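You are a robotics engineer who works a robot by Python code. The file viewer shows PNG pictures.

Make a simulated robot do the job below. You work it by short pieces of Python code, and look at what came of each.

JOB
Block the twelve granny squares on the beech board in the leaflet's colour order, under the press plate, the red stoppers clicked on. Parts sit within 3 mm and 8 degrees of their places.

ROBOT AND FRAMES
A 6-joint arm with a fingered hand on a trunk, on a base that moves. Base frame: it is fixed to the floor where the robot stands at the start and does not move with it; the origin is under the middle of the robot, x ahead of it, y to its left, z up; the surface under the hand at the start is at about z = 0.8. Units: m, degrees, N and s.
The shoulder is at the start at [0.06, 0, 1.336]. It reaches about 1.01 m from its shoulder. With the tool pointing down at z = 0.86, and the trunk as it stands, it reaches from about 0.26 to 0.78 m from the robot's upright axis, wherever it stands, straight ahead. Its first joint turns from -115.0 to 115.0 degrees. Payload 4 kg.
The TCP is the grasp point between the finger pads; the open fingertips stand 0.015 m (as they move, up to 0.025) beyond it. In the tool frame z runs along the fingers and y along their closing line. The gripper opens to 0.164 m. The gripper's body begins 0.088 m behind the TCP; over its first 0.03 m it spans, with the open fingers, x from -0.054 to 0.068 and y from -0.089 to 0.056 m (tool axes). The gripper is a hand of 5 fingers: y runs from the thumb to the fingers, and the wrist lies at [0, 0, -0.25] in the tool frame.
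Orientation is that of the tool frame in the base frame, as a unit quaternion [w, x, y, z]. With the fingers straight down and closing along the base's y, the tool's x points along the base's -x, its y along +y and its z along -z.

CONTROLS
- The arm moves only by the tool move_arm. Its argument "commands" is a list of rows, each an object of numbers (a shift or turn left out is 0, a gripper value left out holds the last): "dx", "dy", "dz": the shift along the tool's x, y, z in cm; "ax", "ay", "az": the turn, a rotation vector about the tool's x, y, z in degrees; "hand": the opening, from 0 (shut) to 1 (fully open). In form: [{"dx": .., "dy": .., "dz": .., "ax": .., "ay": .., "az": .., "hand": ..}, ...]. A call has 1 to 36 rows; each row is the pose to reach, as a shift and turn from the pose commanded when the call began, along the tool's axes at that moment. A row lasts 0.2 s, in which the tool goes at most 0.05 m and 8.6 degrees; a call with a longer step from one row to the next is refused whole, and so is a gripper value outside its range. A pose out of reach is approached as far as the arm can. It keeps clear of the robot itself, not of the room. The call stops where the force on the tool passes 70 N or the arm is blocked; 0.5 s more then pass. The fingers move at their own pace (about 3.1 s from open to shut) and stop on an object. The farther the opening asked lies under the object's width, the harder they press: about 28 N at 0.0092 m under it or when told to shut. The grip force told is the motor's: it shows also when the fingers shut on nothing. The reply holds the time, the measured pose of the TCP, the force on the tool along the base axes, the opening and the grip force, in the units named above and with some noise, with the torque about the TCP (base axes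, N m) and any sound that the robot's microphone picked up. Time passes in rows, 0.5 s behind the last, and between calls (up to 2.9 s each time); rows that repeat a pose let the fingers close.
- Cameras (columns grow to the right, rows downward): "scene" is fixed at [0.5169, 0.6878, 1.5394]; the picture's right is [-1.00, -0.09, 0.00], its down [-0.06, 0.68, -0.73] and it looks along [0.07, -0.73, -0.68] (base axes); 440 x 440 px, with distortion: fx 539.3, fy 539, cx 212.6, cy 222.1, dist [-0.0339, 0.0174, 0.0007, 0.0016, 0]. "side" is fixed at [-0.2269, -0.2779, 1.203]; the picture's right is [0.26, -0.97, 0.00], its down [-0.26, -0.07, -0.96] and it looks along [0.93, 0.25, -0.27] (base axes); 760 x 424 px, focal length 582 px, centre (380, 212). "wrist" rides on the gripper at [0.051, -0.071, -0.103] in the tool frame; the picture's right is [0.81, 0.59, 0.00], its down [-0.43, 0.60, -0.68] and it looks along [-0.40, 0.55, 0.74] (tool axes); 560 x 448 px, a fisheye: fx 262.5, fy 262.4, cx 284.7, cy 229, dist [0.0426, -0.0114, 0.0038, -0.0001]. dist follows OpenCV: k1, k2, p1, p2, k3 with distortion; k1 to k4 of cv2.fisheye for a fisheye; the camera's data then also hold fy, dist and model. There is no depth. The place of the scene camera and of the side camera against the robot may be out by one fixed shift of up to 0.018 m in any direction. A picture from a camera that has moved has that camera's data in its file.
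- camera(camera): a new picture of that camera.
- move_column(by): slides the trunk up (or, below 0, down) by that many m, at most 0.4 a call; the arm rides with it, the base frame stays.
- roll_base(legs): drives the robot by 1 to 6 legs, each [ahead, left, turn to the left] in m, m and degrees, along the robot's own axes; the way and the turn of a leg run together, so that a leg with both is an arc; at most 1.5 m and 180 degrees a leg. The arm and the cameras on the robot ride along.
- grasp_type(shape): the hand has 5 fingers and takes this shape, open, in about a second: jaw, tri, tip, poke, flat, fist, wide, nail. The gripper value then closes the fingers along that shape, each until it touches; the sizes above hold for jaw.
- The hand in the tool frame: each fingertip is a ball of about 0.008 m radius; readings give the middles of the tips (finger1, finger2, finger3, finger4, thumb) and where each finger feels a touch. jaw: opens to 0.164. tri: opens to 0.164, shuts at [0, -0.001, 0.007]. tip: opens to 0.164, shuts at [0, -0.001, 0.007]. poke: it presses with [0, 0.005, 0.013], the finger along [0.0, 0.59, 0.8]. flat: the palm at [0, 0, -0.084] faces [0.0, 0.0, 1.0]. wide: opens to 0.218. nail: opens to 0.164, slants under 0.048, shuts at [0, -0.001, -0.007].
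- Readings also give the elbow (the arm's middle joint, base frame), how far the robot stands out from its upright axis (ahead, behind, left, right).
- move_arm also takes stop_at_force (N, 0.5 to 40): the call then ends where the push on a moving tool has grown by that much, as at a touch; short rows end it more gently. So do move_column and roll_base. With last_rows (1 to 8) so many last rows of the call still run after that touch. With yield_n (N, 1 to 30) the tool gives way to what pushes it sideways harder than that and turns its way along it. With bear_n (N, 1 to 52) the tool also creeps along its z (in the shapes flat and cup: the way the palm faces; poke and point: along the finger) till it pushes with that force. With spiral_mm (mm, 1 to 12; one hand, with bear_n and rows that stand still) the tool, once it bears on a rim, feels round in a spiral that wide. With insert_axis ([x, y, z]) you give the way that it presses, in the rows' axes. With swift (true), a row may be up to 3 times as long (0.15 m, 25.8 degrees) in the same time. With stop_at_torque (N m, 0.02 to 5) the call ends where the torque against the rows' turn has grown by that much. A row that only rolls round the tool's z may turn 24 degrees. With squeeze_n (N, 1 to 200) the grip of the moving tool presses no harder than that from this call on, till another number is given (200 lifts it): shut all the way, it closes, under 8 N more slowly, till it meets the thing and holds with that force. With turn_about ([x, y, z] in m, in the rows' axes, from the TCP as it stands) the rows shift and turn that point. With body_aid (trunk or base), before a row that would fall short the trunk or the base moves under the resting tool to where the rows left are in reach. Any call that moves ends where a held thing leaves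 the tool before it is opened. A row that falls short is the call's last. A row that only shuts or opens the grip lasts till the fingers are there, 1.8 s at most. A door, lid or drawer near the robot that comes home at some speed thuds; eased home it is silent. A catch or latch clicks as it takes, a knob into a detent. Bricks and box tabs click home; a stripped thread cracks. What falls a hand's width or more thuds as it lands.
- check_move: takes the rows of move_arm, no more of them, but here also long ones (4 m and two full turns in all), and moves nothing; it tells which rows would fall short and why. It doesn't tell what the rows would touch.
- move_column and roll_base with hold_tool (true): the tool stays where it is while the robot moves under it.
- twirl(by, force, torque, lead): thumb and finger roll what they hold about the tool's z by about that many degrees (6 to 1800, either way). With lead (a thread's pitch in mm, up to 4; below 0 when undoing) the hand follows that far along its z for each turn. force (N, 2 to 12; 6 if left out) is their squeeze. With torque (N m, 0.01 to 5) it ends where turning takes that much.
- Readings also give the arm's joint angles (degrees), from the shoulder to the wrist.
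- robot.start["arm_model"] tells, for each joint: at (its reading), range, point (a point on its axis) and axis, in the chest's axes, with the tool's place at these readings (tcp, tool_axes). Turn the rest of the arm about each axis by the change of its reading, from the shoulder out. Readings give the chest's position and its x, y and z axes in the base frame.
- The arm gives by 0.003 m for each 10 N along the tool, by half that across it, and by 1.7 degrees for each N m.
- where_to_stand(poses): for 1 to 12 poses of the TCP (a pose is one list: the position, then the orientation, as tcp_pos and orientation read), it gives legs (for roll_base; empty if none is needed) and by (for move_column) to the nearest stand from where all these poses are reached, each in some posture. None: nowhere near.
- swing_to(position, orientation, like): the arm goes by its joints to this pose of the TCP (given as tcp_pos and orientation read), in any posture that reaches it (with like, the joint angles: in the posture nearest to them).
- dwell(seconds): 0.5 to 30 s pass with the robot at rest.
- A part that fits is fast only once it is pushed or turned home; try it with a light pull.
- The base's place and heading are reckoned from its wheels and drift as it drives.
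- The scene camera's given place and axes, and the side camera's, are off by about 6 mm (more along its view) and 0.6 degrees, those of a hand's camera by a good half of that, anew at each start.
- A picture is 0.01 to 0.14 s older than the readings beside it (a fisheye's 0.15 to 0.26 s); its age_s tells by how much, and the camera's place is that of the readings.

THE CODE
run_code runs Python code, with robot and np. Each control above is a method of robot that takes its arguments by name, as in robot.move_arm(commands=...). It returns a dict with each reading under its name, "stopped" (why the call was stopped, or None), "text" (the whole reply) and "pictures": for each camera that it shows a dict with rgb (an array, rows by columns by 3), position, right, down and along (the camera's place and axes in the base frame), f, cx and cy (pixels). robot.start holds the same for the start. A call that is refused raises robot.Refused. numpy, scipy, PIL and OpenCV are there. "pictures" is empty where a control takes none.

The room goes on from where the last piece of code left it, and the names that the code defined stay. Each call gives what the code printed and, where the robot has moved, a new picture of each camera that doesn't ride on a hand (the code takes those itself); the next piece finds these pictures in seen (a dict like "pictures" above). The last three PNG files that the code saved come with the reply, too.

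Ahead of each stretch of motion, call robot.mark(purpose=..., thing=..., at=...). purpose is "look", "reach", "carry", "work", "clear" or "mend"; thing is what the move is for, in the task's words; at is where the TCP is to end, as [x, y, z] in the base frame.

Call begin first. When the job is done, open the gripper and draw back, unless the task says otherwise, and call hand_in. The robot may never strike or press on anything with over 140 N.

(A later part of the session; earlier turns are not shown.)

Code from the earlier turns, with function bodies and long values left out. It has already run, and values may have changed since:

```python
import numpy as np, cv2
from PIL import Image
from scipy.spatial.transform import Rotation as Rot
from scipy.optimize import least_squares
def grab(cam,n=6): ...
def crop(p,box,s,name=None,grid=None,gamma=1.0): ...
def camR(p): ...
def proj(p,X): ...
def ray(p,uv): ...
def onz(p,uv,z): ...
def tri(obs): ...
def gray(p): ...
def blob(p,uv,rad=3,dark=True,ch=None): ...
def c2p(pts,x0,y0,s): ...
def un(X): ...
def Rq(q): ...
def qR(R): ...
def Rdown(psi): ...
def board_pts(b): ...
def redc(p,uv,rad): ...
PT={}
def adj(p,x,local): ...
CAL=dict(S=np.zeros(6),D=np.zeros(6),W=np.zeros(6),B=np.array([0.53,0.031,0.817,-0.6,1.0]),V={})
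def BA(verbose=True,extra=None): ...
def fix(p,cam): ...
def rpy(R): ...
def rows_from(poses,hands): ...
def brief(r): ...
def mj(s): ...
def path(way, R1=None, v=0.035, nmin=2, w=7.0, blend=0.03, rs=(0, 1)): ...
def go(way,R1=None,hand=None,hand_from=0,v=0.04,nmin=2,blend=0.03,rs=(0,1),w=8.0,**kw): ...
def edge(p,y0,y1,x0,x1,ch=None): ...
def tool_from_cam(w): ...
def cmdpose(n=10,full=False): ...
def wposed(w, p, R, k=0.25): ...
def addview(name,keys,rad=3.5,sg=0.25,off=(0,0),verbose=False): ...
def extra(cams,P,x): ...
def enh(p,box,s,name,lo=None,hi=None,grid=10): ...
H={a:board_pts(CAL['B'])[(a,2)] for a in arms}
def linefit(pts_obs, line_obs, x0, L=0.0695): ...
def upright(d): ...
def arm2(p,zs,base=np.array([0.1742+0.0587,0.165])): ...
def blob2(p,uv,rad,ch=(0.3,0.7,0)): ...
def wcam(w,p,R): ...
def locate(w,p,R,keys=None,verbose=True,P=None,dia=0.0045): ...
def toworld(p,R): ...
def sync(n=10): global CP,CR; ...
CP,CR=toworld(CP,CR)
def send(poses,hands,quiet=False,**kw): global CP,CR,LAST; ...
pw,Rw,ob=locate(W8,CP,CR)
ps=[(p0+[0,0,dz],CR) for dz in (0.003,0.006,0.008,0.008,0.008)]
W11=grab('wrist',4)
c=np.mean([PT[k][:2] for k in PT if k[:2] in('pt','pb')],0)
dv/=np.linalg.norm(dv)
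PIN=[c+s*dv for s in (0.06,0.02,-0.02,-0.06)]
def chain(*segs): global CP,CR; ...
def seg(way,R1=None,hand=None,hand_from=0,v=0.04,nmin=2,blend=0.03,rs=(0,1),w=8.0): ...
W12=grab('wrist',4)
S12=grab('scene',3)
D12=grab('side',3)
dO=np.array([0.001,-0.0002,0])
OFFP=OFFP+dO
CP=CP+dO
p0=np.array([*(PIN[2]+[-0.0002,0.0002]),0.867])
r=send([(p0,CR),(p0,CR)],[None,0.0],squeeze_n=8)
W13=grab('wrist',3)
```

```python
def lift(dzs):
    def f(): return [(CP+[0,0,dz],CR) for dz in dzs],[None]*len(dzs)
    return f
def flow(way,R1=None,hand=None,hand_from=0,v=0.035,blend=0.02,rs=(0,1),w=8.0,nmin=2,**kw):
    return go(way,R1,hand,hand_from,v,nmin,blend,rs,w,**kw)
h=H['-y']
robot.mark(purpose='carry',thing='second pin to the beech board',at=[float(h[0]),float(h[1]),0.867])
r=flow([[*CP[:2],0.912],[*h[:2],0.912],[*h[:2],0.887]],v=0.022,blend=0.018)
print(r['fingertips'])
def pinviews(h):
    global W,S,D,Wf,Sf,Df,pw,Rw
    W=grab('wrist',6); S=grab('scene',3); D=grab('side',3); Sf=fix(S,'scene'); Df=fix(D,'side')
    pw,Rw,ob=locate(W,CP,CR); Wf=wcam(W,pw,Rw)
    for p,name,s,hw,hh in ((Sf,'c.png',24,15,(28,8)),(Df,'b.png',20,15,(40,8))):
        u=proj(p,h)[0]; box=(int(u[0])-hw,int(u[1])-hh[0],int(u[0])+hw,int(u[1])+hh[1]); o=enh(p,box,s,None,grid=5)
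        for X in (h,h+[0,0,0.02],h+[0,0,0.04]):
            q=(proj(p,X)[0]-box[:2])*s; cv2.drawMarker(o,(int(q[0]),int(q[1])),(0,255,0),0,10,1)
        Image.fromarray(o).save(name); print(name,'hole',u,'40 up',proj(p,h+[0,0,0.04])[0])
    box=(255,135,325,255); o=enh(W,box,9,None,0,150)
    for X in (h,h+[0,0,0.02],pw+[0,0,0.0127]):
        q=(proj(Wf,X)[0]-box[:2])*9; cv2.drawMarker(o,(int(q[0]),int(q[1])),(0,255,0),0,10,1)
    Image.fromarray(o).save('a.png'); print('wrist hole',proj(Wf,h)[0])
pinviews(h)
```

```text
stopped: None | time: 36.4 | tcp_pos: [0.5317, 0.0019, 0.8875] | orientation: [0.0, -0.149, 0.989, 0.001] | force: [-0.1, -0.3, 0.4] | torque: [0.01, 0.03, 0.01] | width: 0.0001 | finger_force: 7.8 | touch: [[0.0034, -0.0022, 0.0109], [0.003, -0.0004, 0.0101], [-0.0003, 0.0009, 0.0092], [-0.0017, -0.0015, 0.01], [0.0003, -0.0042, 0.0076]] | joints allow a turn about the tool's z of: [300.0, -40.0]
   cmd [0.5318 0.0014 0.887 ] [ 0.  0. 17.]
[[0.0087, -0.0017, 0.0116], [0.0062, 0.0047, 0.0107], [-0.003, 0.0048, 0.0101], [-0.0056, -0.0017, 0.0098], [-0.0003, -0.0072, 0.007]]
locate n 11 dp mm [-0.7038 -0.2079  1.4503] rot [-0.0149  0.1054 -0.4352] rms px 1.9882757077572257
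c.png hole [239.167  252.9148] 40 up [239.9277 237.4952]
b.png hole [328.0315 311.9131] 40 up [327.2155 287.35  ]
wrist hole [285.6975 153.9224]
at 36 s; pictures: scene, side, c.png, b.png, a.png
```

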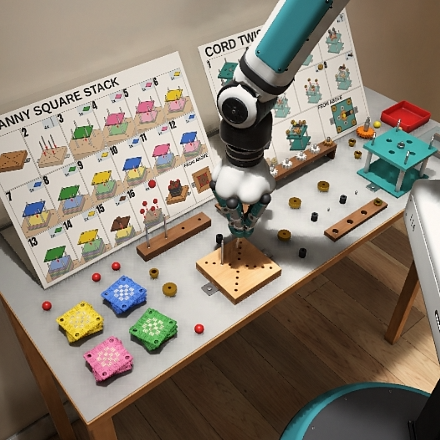

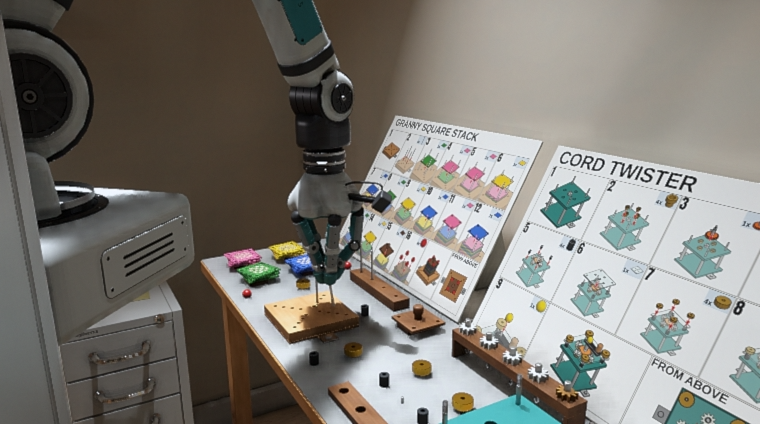

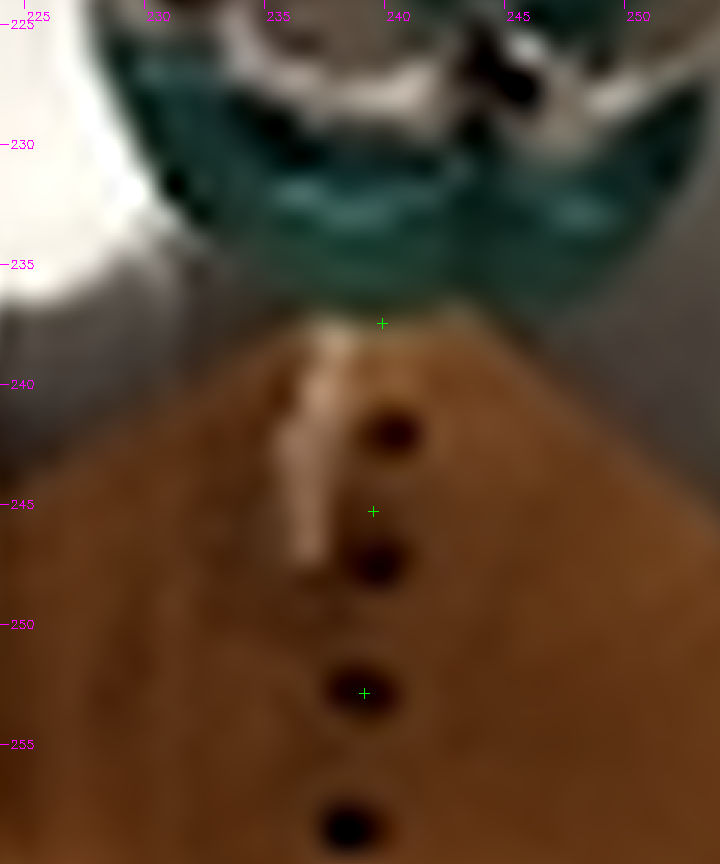

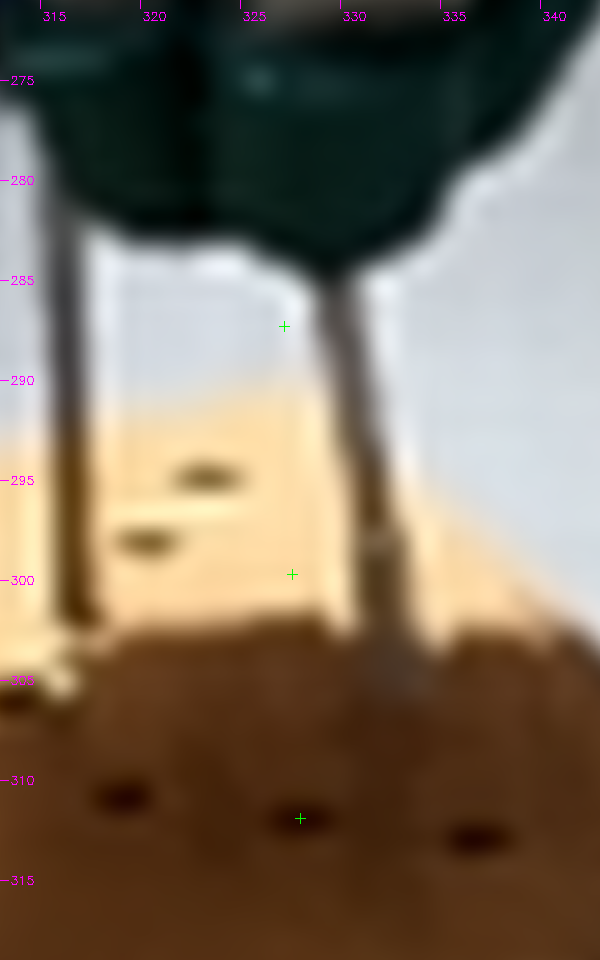

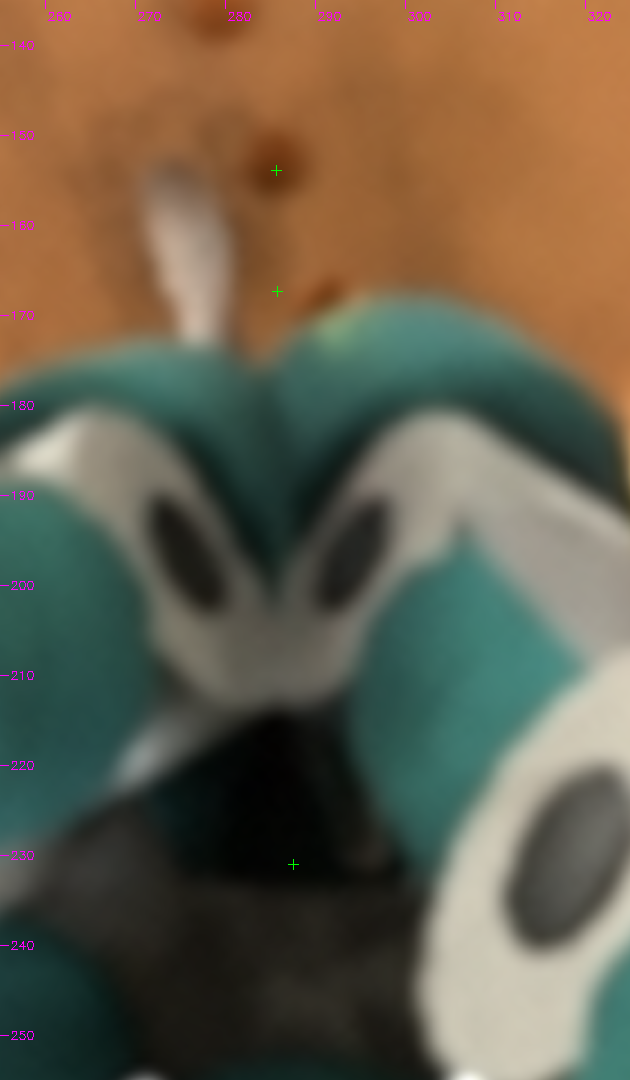

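```python
def locate(w,p,R,keys=None,verbose=True,P=None,dia=0.0045,gate=3.0):
    P=P or board_pts(CAL['B']); c=wcam(w,p,R); ob=[]
    for k in (keys or P):
        u=proj(c,P[k])[0]; rad=262*dia/2/np.linalg.norm(P[k]-c['position'])
        b,a,q=blob2(w,u,rad)
        if b is not None and a>0.15 and q<0.14 and np.linalg.norm(b-u)<gate: ob.append((k,b))
    while True:
        if len(ob)<3:
            print('locate: too few'); return p,R,ob
        def f(x):
            c=wcam(w,p+x[:3],Rot.from_rotvec(x[3:]).as_matrix()@R)
            return np.r_[((proj(c,[P[k] for k,b in ob])-np.array([b for k,b in ob]))/0.25).ravel(),x[:3]/np.array([0.002,0.002,0.0007]),x[3:]/np.radians([0.1,0.1,0.2])]
        s=least_squares(f,np.zeros(6),x_scale=0.001,loss='soft_l1'); x=s.x
        e=np.linalg.norm(s.fun[:-6].reshape(-1,2),axis=1)*0.25
        if e.max()>0.7: ob.pop(int(np.argmax(e)))
        else: break
    if verbose: print('locate n',len(ob),'dp mm',x[:3]*1000,'rot',np.degrees(x[3:]),'rms px',np.std(s.fun[:-6])*0.25)
    return p+x[:3],Rot.from_rotvec(x[3:]).as_matrix()@R,ob
pw,Rw,ob=locate(W,CP,CR); Wf=wcam(W,pw,Rw)
(b,t_),e=linefit([(Sf,'b',(236.8,246.8),0.5),(Df,'b',(333.0,305.2),np.array([0.3,0.6])),(Wf,'b',(274.6,156),1.0),(Wf,'t',(296,230),1.0)],
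 [(Sf,(237.7,239),0.3),(Df,(329.9,286),0.2),(Df,(330.95,292),0.2),(Df,(332.1,300),0.2),(Wf,(277.3,171),0.6)],np.array([*h[:2],0.828,0.0,0]),L=0.072)
d=(t_-b)/np.linalg.norm(t_-b); print(b,t_,d,np.degrees(np.arccos(d[2])),e)
print('tool frame',Rw.T@(b-pw),Rw.T@(t_-pw))
enh(W,(270,200,315,250),16,'a.png',0,50,5);
```

```text
locate n 5 dp mm [-0.8032  0.0411  1.7326] rot [ 0.0176  0.0356 -0.0751] rms px 0.306942785844061
[ 0.5383 -0.0046  0.8303] [0.5276 0.0016 0.9012] [-0.1483  0.0859  0.9852] 9.868049901969297 [-1.6 -1.   0.1 -2.  -0.9 -0.3 -1.4 -0.8 -1.1  1.1  0.8 -0.8  1.1]
tool frame [-0.0052 -0.0079  0.0584] [ 0.0032  0.0011 -0.0125]
at 36 s; pictures: a.png
```

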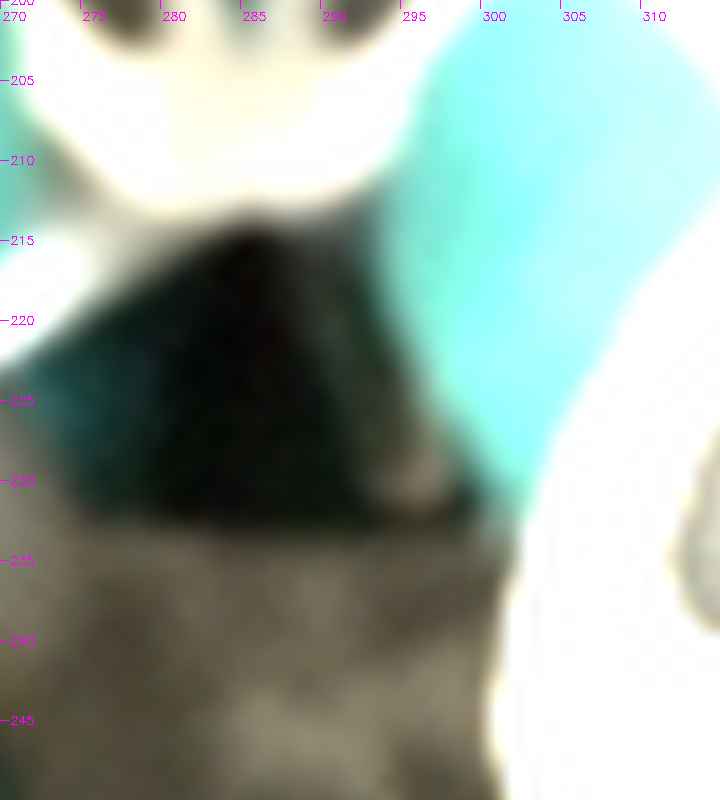

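```python
def stand(b,d,h,gap=0.003,nmin=5):
    Q=upright(d); R1=Q@CR; p1=np.array([h[0],h[1],h[2]+gap])-Q@(b-CP)
    c=robot.check_move(commands=rows_from([(p1,R1)],[None]))
    assert 'every row is in reach' in c['text'],c['text']
    return go([p1],R1,nmin=nmin)
r=stand(b,d,h); print(r['fingertips'])
pinviews(h)
```

```text
stopped: None | time: 37.9 | tcp_pos: [0.5342, 0.0029, 0.8799] | orientation: [-0.066, -0.149, 0.985, 0.053] | force: [-0.2, 0.6, 0.1] | torque: [-0.01, 0.01, 0.02] | width: 0.0001 | finger_force: 8.2 | touch: [[0.0047, -0.0007, 0.0121], [0.0052, 0.0, 0.0104], [0.0003, 0.0017, 0.0086], [-0.002, -0.0017, 0.009], [0.002, -0.0033, 0.0081]] | joints allow a turn about the tool's z of: [300.0, -40.0]
   cmd [0.5339 0.0025 0.8799] [ 7.2587  6.7031 17.4256]
[[0.0089, -0.0038, 0.0114], [0.0074, 0.0049, 0.0109], [-0.0001, 0.0048, 0.0087], [-0.0041, -0.0012, 0.0098], [-0.0003, -0.0072, 0.007]]
code21:10: RuntimeWarning: overflow encountered in exp
  return np.r_[x[4]+x[5]*dx+x[6]*dy-x[3]/(1+np.exp((d-x[2])/abs(x[7])))-Wv,0.3*x[8],0.3*x[9],0.1*(x[7]-0.7),0.05*(x[2]-rad)]
locate n 4 dp mm [-1.1197  0.5158  0.134 ] rot [ 0.0111  0.0148 -0.1325] rms px 0.11388239556870057
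c.png hole [239.167  252.9148] 40 up [239.9277 237.4952]
b.png hole [328.0315 311.9131] 40 up [327.2155 287.35  ]
wrist hole [272.3185 154.3603]
at 38 s; pictures: scene, side, c.png, b.png, a.png
```

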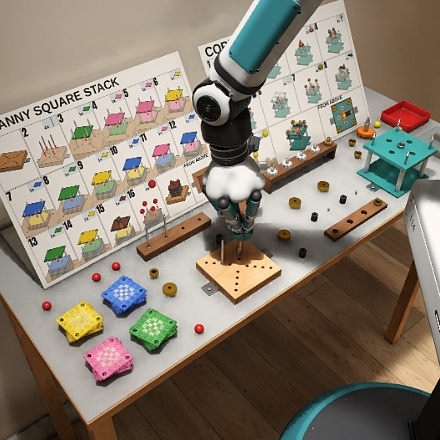

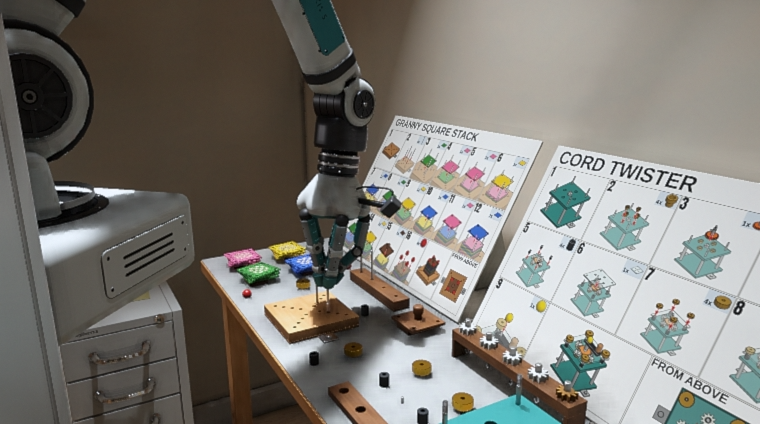

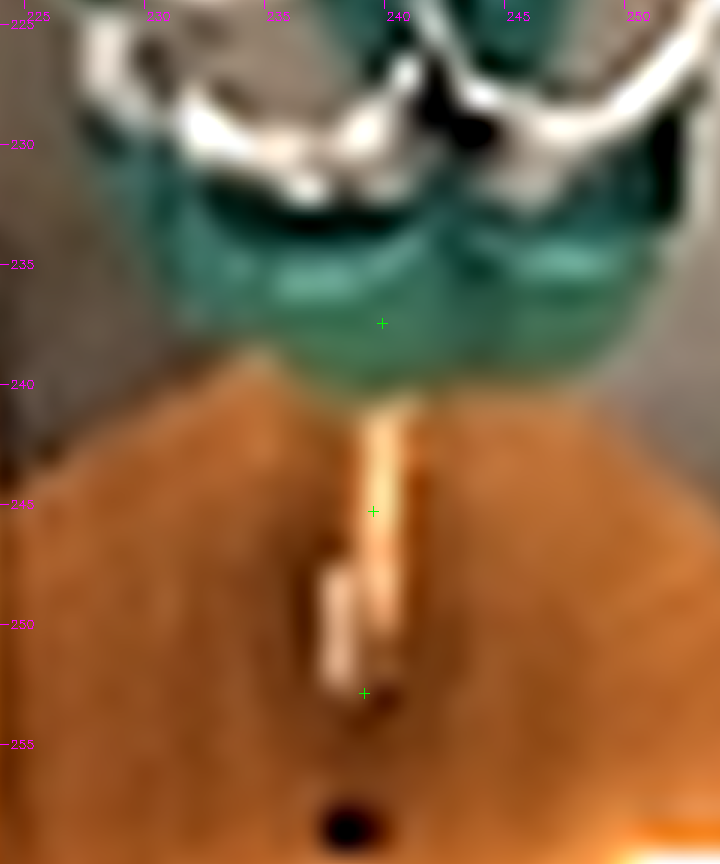

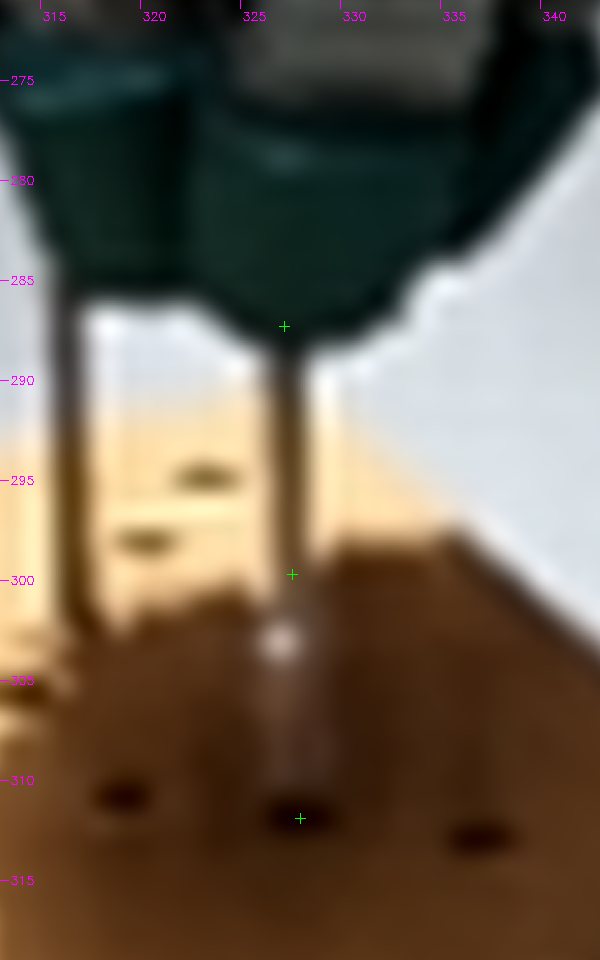

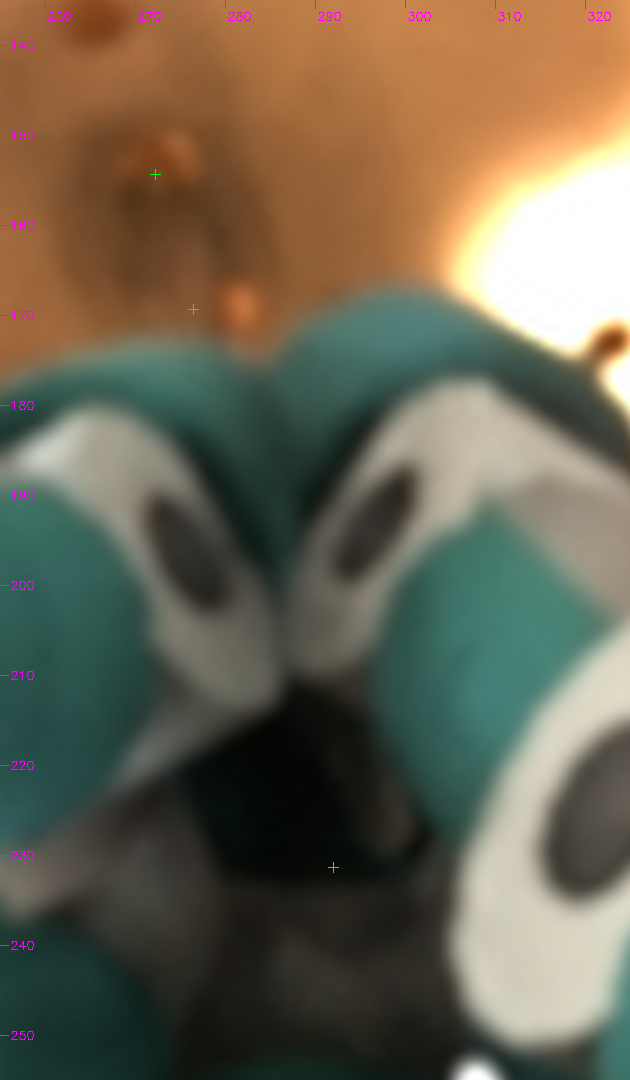

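```python
def sink(dxy,depth=0.020,f=5,step=0.002):
    p0=CP+[dxy[0],dxy[1],0]
    ps=[(p0+[0,0,-dz],CR) for dz in np.arange(0.001,depth+1e-6,step)]
    r=send(ps,[None]*len(ps),stop_at_force=f); print('went',CP-p0); return r
robot.mark(purpose='work',thing='press the second pin into the beech board',at=[float(CP[0]),float(CP[1]),float(CP[2]-0.016)])
r=sink((-0.0002,-0.0003),0.021,6)
print(r['fingertips'])
pinviews(h)
```

```text
stopped: stopped in row 4: the force on the tool changed by as much as was asked; the commanded pose now lies on the row's line, as far along as the tool got | time: 39.1 | tcp_pos: [0.5339, 0.003, 0.8787] | orientation: [-0.066, -0.149, 0.985, 0.053] | force: [-0.8, -0.6, -0.5] | torque: [-0.06, 0.01, 0.01] | width: 0.0001 | finger_force: 7.8 | touch: [[0.0038, -0.0022, 0.0112], [0.0018, 0.0028, 0.0086], [-0.0014, 0.0026, 0.0101], [-0.003, -0.0007, 0.0107], [-0.001, -0.0038, 0.0075]] | joints allow a turn about the tool's z of: [300.0, -40.0] | stopped in row 4: the force on the tool changed by as much as was asked; the commanded pose now lies on the row's line, as far along as the tool got
   cmd [0.5338 0.002  0.8793] [ 7.3091  6.652  17.4071]
went [ 0.0002 -0.0002 -0.0006]
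[[0.0084, -0.0018, 0.0114], [0.0049, 0.0051, 0.0097], [-0.0033, 0.0047, 0.0097], [-0.0066, -0.0016, 0.0103], [-0.0003, -0.0072, 0.007]]
locate n 5 dp mm [-0.4282  0.098   0.0112] rot [0.0025 0.0042 0.0242] rms px 0.15937514343499176
c.png hole [239.167  252.9148] 40 up [239.9277 237.4952]
b.png hole [328.0315 311.9131] 40 up [327.2155 287.35  ]
wrist hole [273.8672 155.5025]
at 39 s; pictures: scene, side, c.png, b.png, a.png
```

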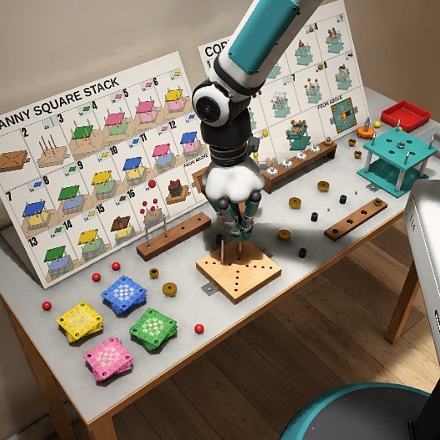

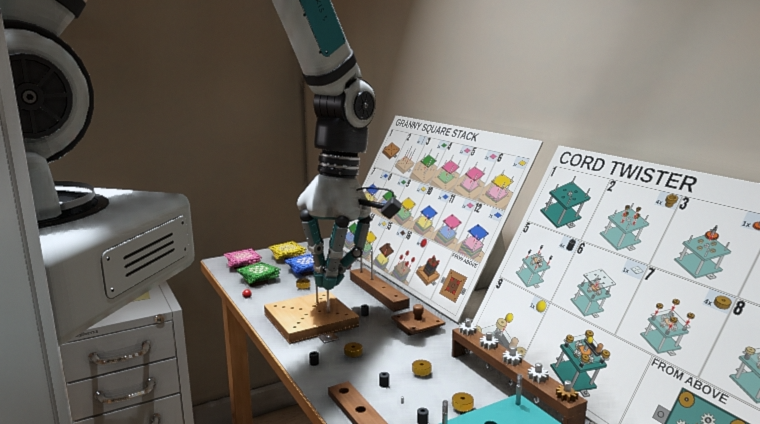

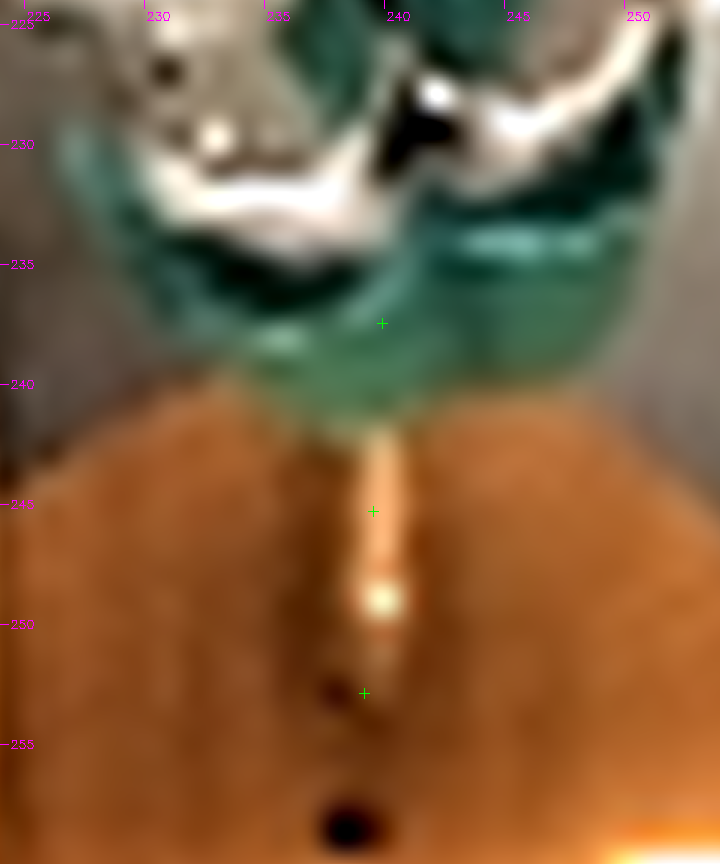

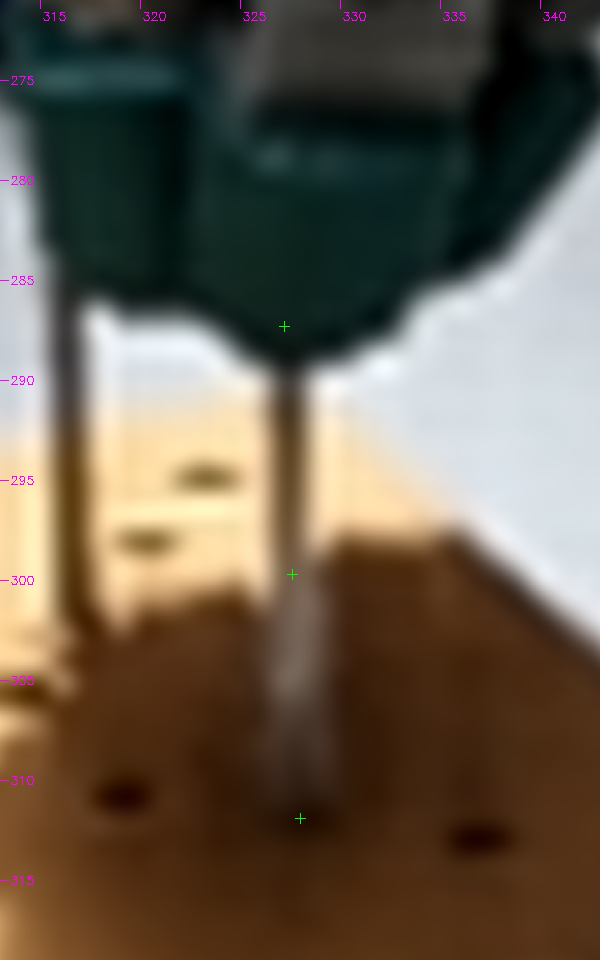

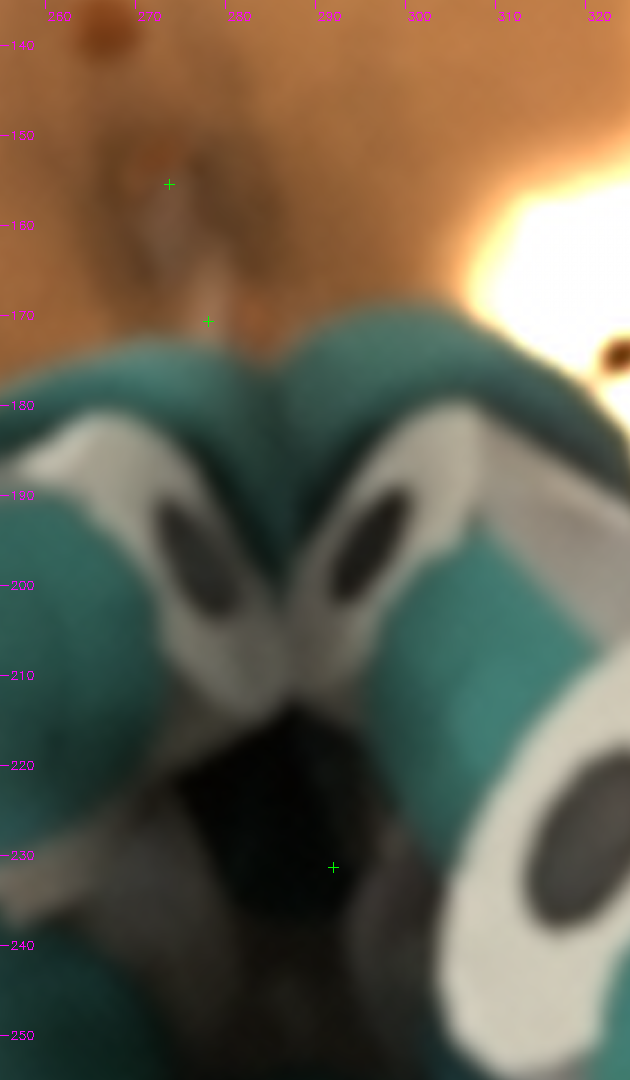

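```python
p0=CP+[0.0012,0.0003,0]
ps=[(CP+[0.0004,0.0001,0.001],CR),(p0+[0,0,0.001],CR)]+[(p0+[0,0,-dz],CR) for dz in (0,0.001,0.002,0.0035,0.005,0.007,0.009,0.011,0.013,0.015,0.017)]
r=send(ps,[None]*len(ps),stop_at_force=3); print(CP-p0)
print(r['fingertips'])
pinviews(h)
```

```text
stopped: stopped in row 5: the force on the tool changed by as much as was asked; the commanded pose now lies on the row's line, as far along as the tool got | time: 40.6 | tcp_pos: [0.5368, 0.0025, 0.8811] | orientation: [-0.066, -0.149, 0.985, 0.053] | force: [-0.6, 0.3, -0.1] | torque: [-0.02, 0.04, -0.02] | width: 0.0001 | finger_force: 8.2 | touch: [[0.0026, -0.0024, 0.011], [0.002, 0.0018, 0.0101], [-0.0017, 0.0012, 0.0096], [-0.0014, -0.0013, 0.0096], [-0.0002, -0.0039, 0.0081]] | joints allow a turn about the tool's z of: [300.0, -40.0] | stopped in row 5: the force on the tool changed by as much as was asked; the commanded pose now lies on the row's line, as far along as the tool got
   cmd [0.5349 0.0022 0.8799] [ 7.3168  6.7234 17.4117]
[-0.0001 -0.      0.0005]
[[0.0084, -0.0018, 0.0114], [0.0049, 0.0051, 0.0097], [-0.0033, 0.0047, 0.0097], [-0.0066, -0.0016, 0.0103], [-0.0003, -0.0072, 0.007]]
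locate n 5 dp mm [ 0.6602  0.0212 -0.0332] rot [-0.0048 -0.0052  0.1306] rms px 0.1708381624094586
c.png hole [239.167  252.9148] 40 up [239.9277 237.4952]
b.png hole [328.0315 311.9131] 40 up [327.2155 287.35  ]
wrist hole [276.5263 153.8488]
at 41 s; pictures: scene, side, c.png, b.png, a.png
```

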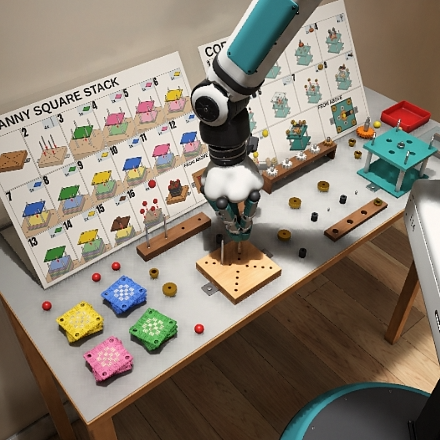

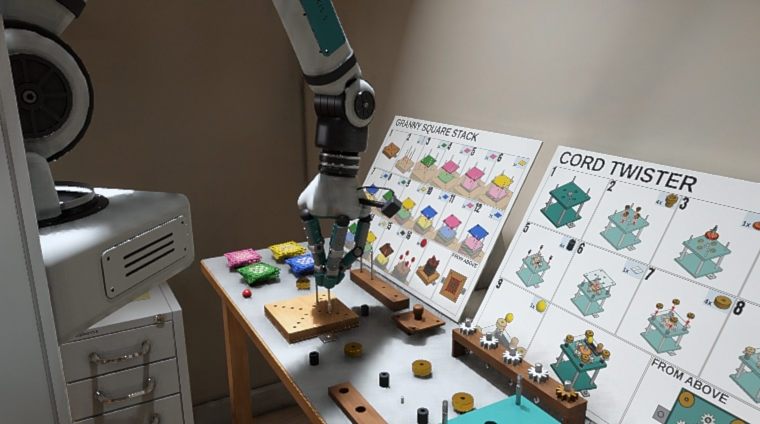

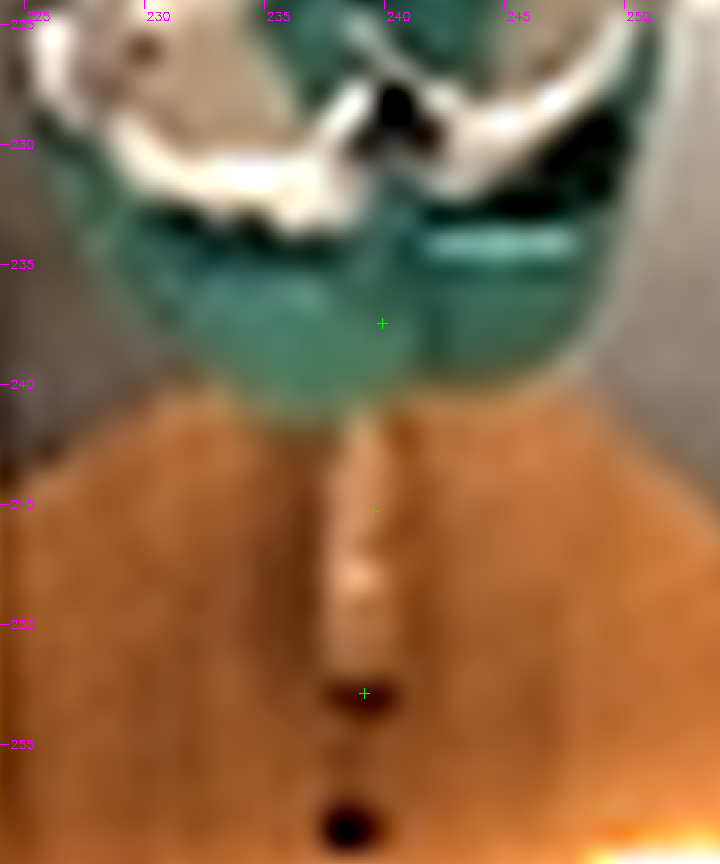

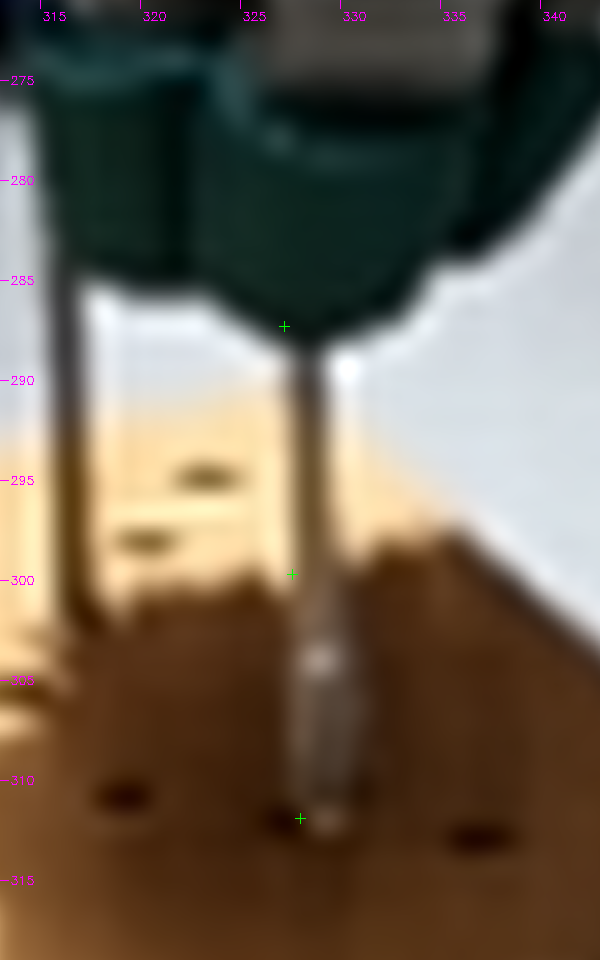

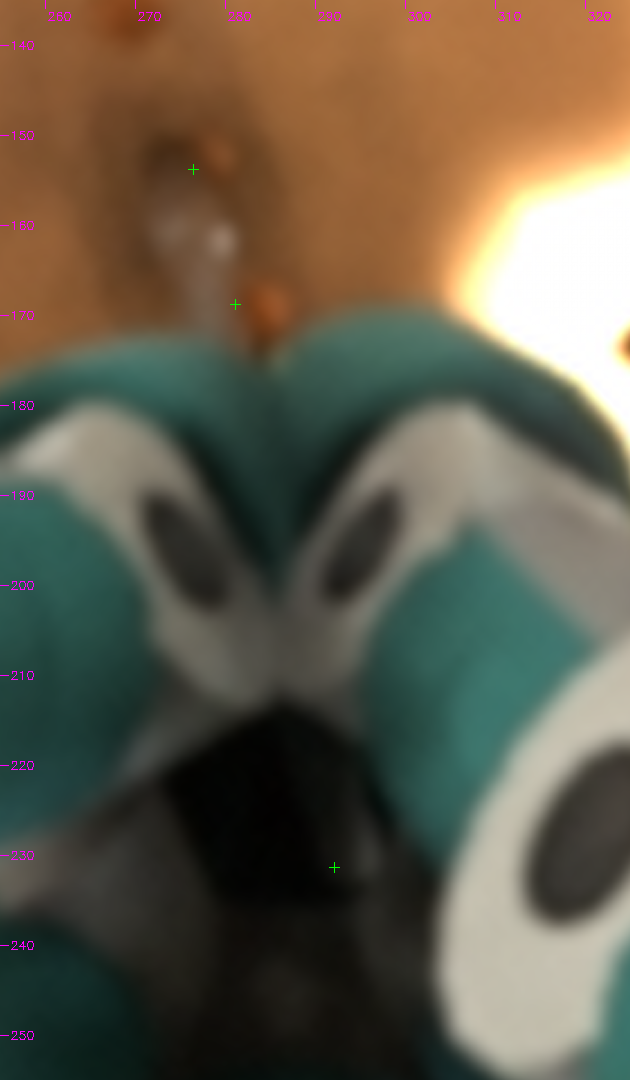

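```python
p0=CP+[-0.0003,0.0019,0]
ps=[(CP+[-0.0002,0.001,0.002],CR),(p0+[0,0,0.002],CR),(p0+[0,0,0.0003],CR)]
r=send(ps,[None]*len(ps))
print(r['fingertips'])
pinviews(h)
```

```text
stopped: None | time: 41.7 | tcp_pos: [0.5348, 0.0052, 0.8815] | orientation: [-0.066, -0.149, 0.985, 0.053] | force: [1.6, 0.2, 0.2] | torque: [0.02, -0.01, 0.02] | width: 0.0001 | finger_force: 8.2 | touch: [[0.0027, -0.0025, 0.0114], [0.0023, 0.0016, 0.0099], [-0.0002, 0.0018, 0.0095], [-0.0022, -0.001, 0.0095], [0.0012, -0.0025, 0.0083]] | joints allow a turn about the tool's z of: [300.0, -40.0]
   cmd [0.5346 0.0041 0.8802] [ 7.3168  6.7234 17.4117]
[[0.0082, -0.003, 0.011], [0.0044, 0.0047, 0.0104], [-0.0033, 0.0047, 0.0097], [-0.0066, -0.0016, 0.0103], [-0.0003, -0.0072, 0.007]]
locate n 4 dp mm [-0.322   1.3371 -0.0314] rot [-0.0058 -0.0072  0.1561] rms px 0.058862669552231045
c.png hole [239.167  252.9148] 40 up [239.9277 237.4952]
b.png hole [328.0315 311.9131] 40 up [327.2155 287.35  ]
wrist hole [273.0994 150.5209]
at 42 s; pictures: scene, side, c.png, b.png, a.png
```

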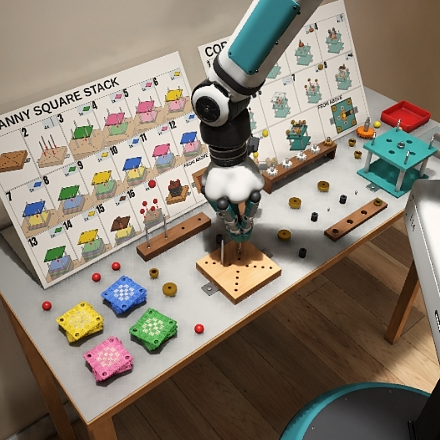

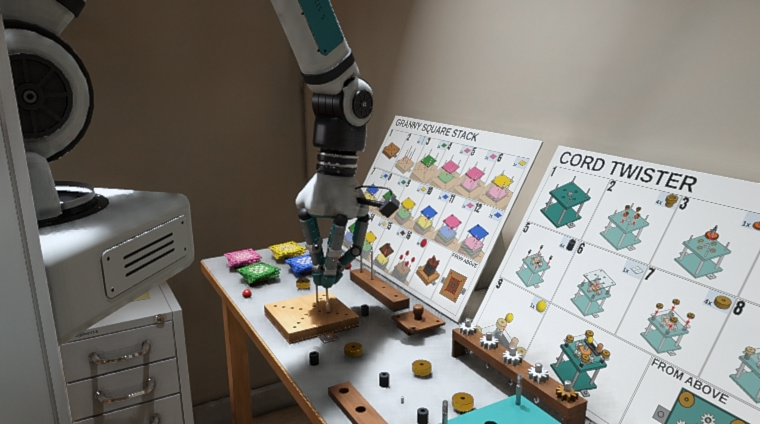

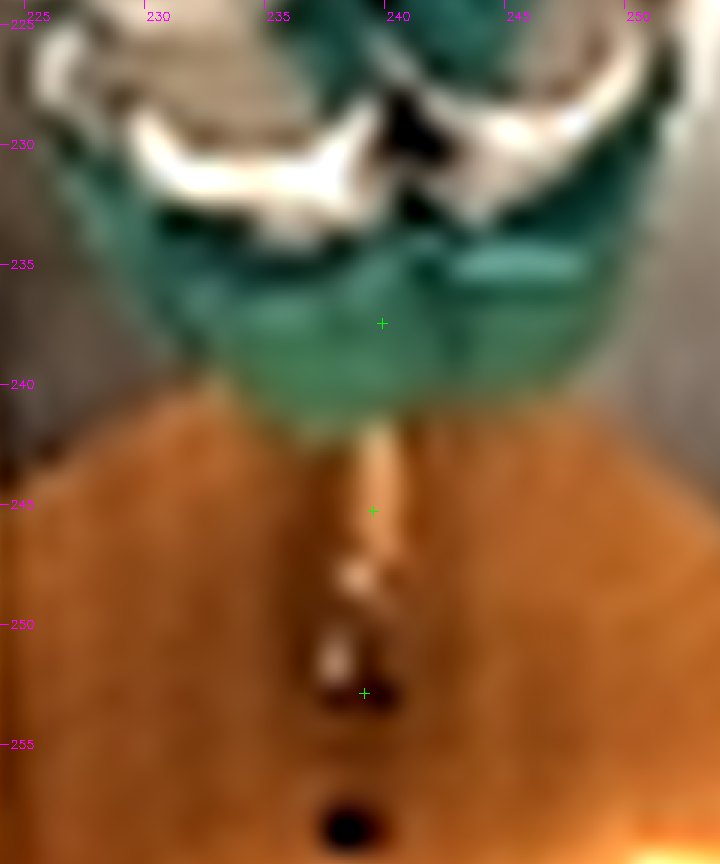

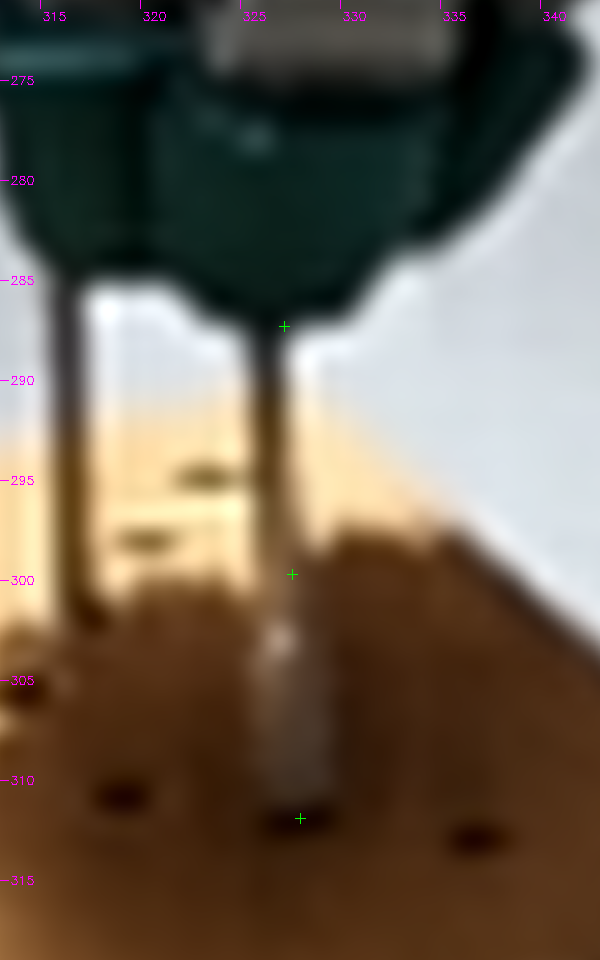

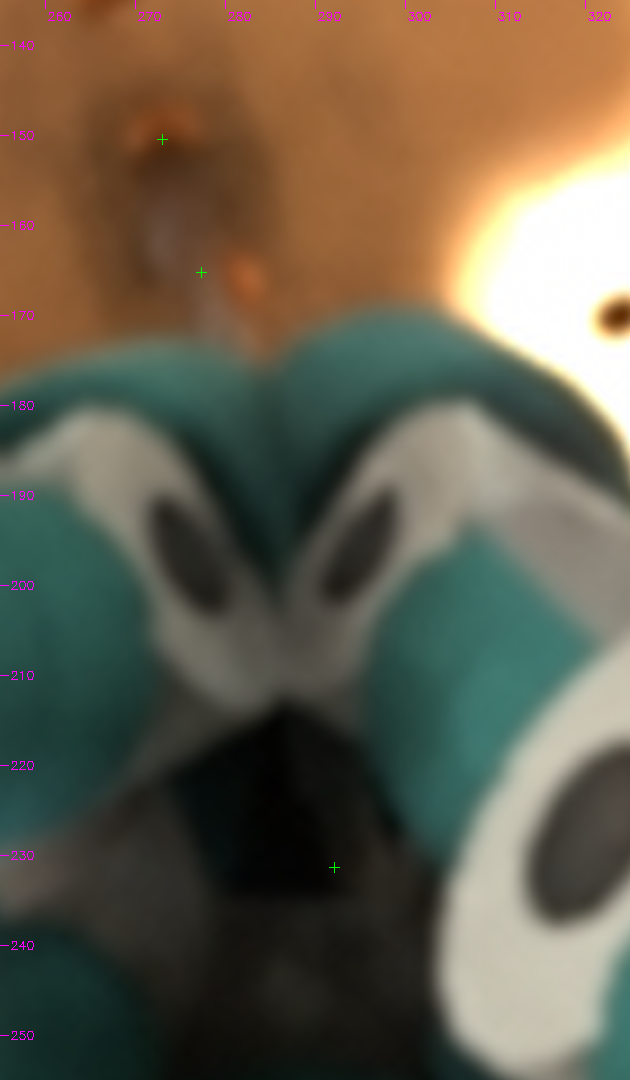

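```python
p0=CP.copy()
ps=[(p0+[0,0,-dz],CR) for dz in (0.0015,0.003,0.005,0.007,0.009,0.011,0.013,0.015,0.017,0.019)]
r=send(ps,[None]*len(ps),stop_at_force=3.5); print(CP-p0)
print(r['fingertips'])
pinviews(h)
```

```text
stopped: stopped in row 10: the force on the tool changed by as much as was asked; the commanded pose now lies on the row's line, as far along as the tool got | time: 44.2 | tcp_pos: [0.5345, 0.0042, 0.8644] | orientation: [-0.066, -0.149, 0.985, 0.053] | force: [-0.8, -0.6, 0.2] | torque: [-0.02, -0.01, -0.04] | width: 0.0001 | finger_force: 7.6 | touch: [[0.0046, -0.0015, 0.011], None, None, [-0.0022, -0.0014, 0.0091], [-0.0002, -0.0047, 0.0084]] | joints allow a turn about the tool's z of: [300.0, -40.0] | stopped in row 10: the force on the tool changed by as much as was asked; the commanded pose now lies on the row's line, as far along as the tool got
   cmd [0.5346 0.0039 0.8652] [ 7.311   6.7094 17.3711]
[-0.     -0.0003 -0.015 ]
[[0.0087, -0.0028, 0.0125], [0.0074, 0.0048, 0.0112], [0.0011, 0.0044, 0.0085], [-0.0047, -0.0024, 0.0094], [0.0002, -0.0084, 0.0084]]
locate n 5 dp mm [-0.2005  0.0022  0.4193] rot [0.0052 0.0042 0.125 ] rms px 0.08453494100726111
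c.png hole [239.167  252.9148] 40 up [239.9277 237.4952]
b.png hole [328.0315 311.9131] 40 up [327.2155 287.35  ]
wrist hole [277.1526 162.8487]
at 44 s; pictures: scene, side, c.png, b.png, a.png
```

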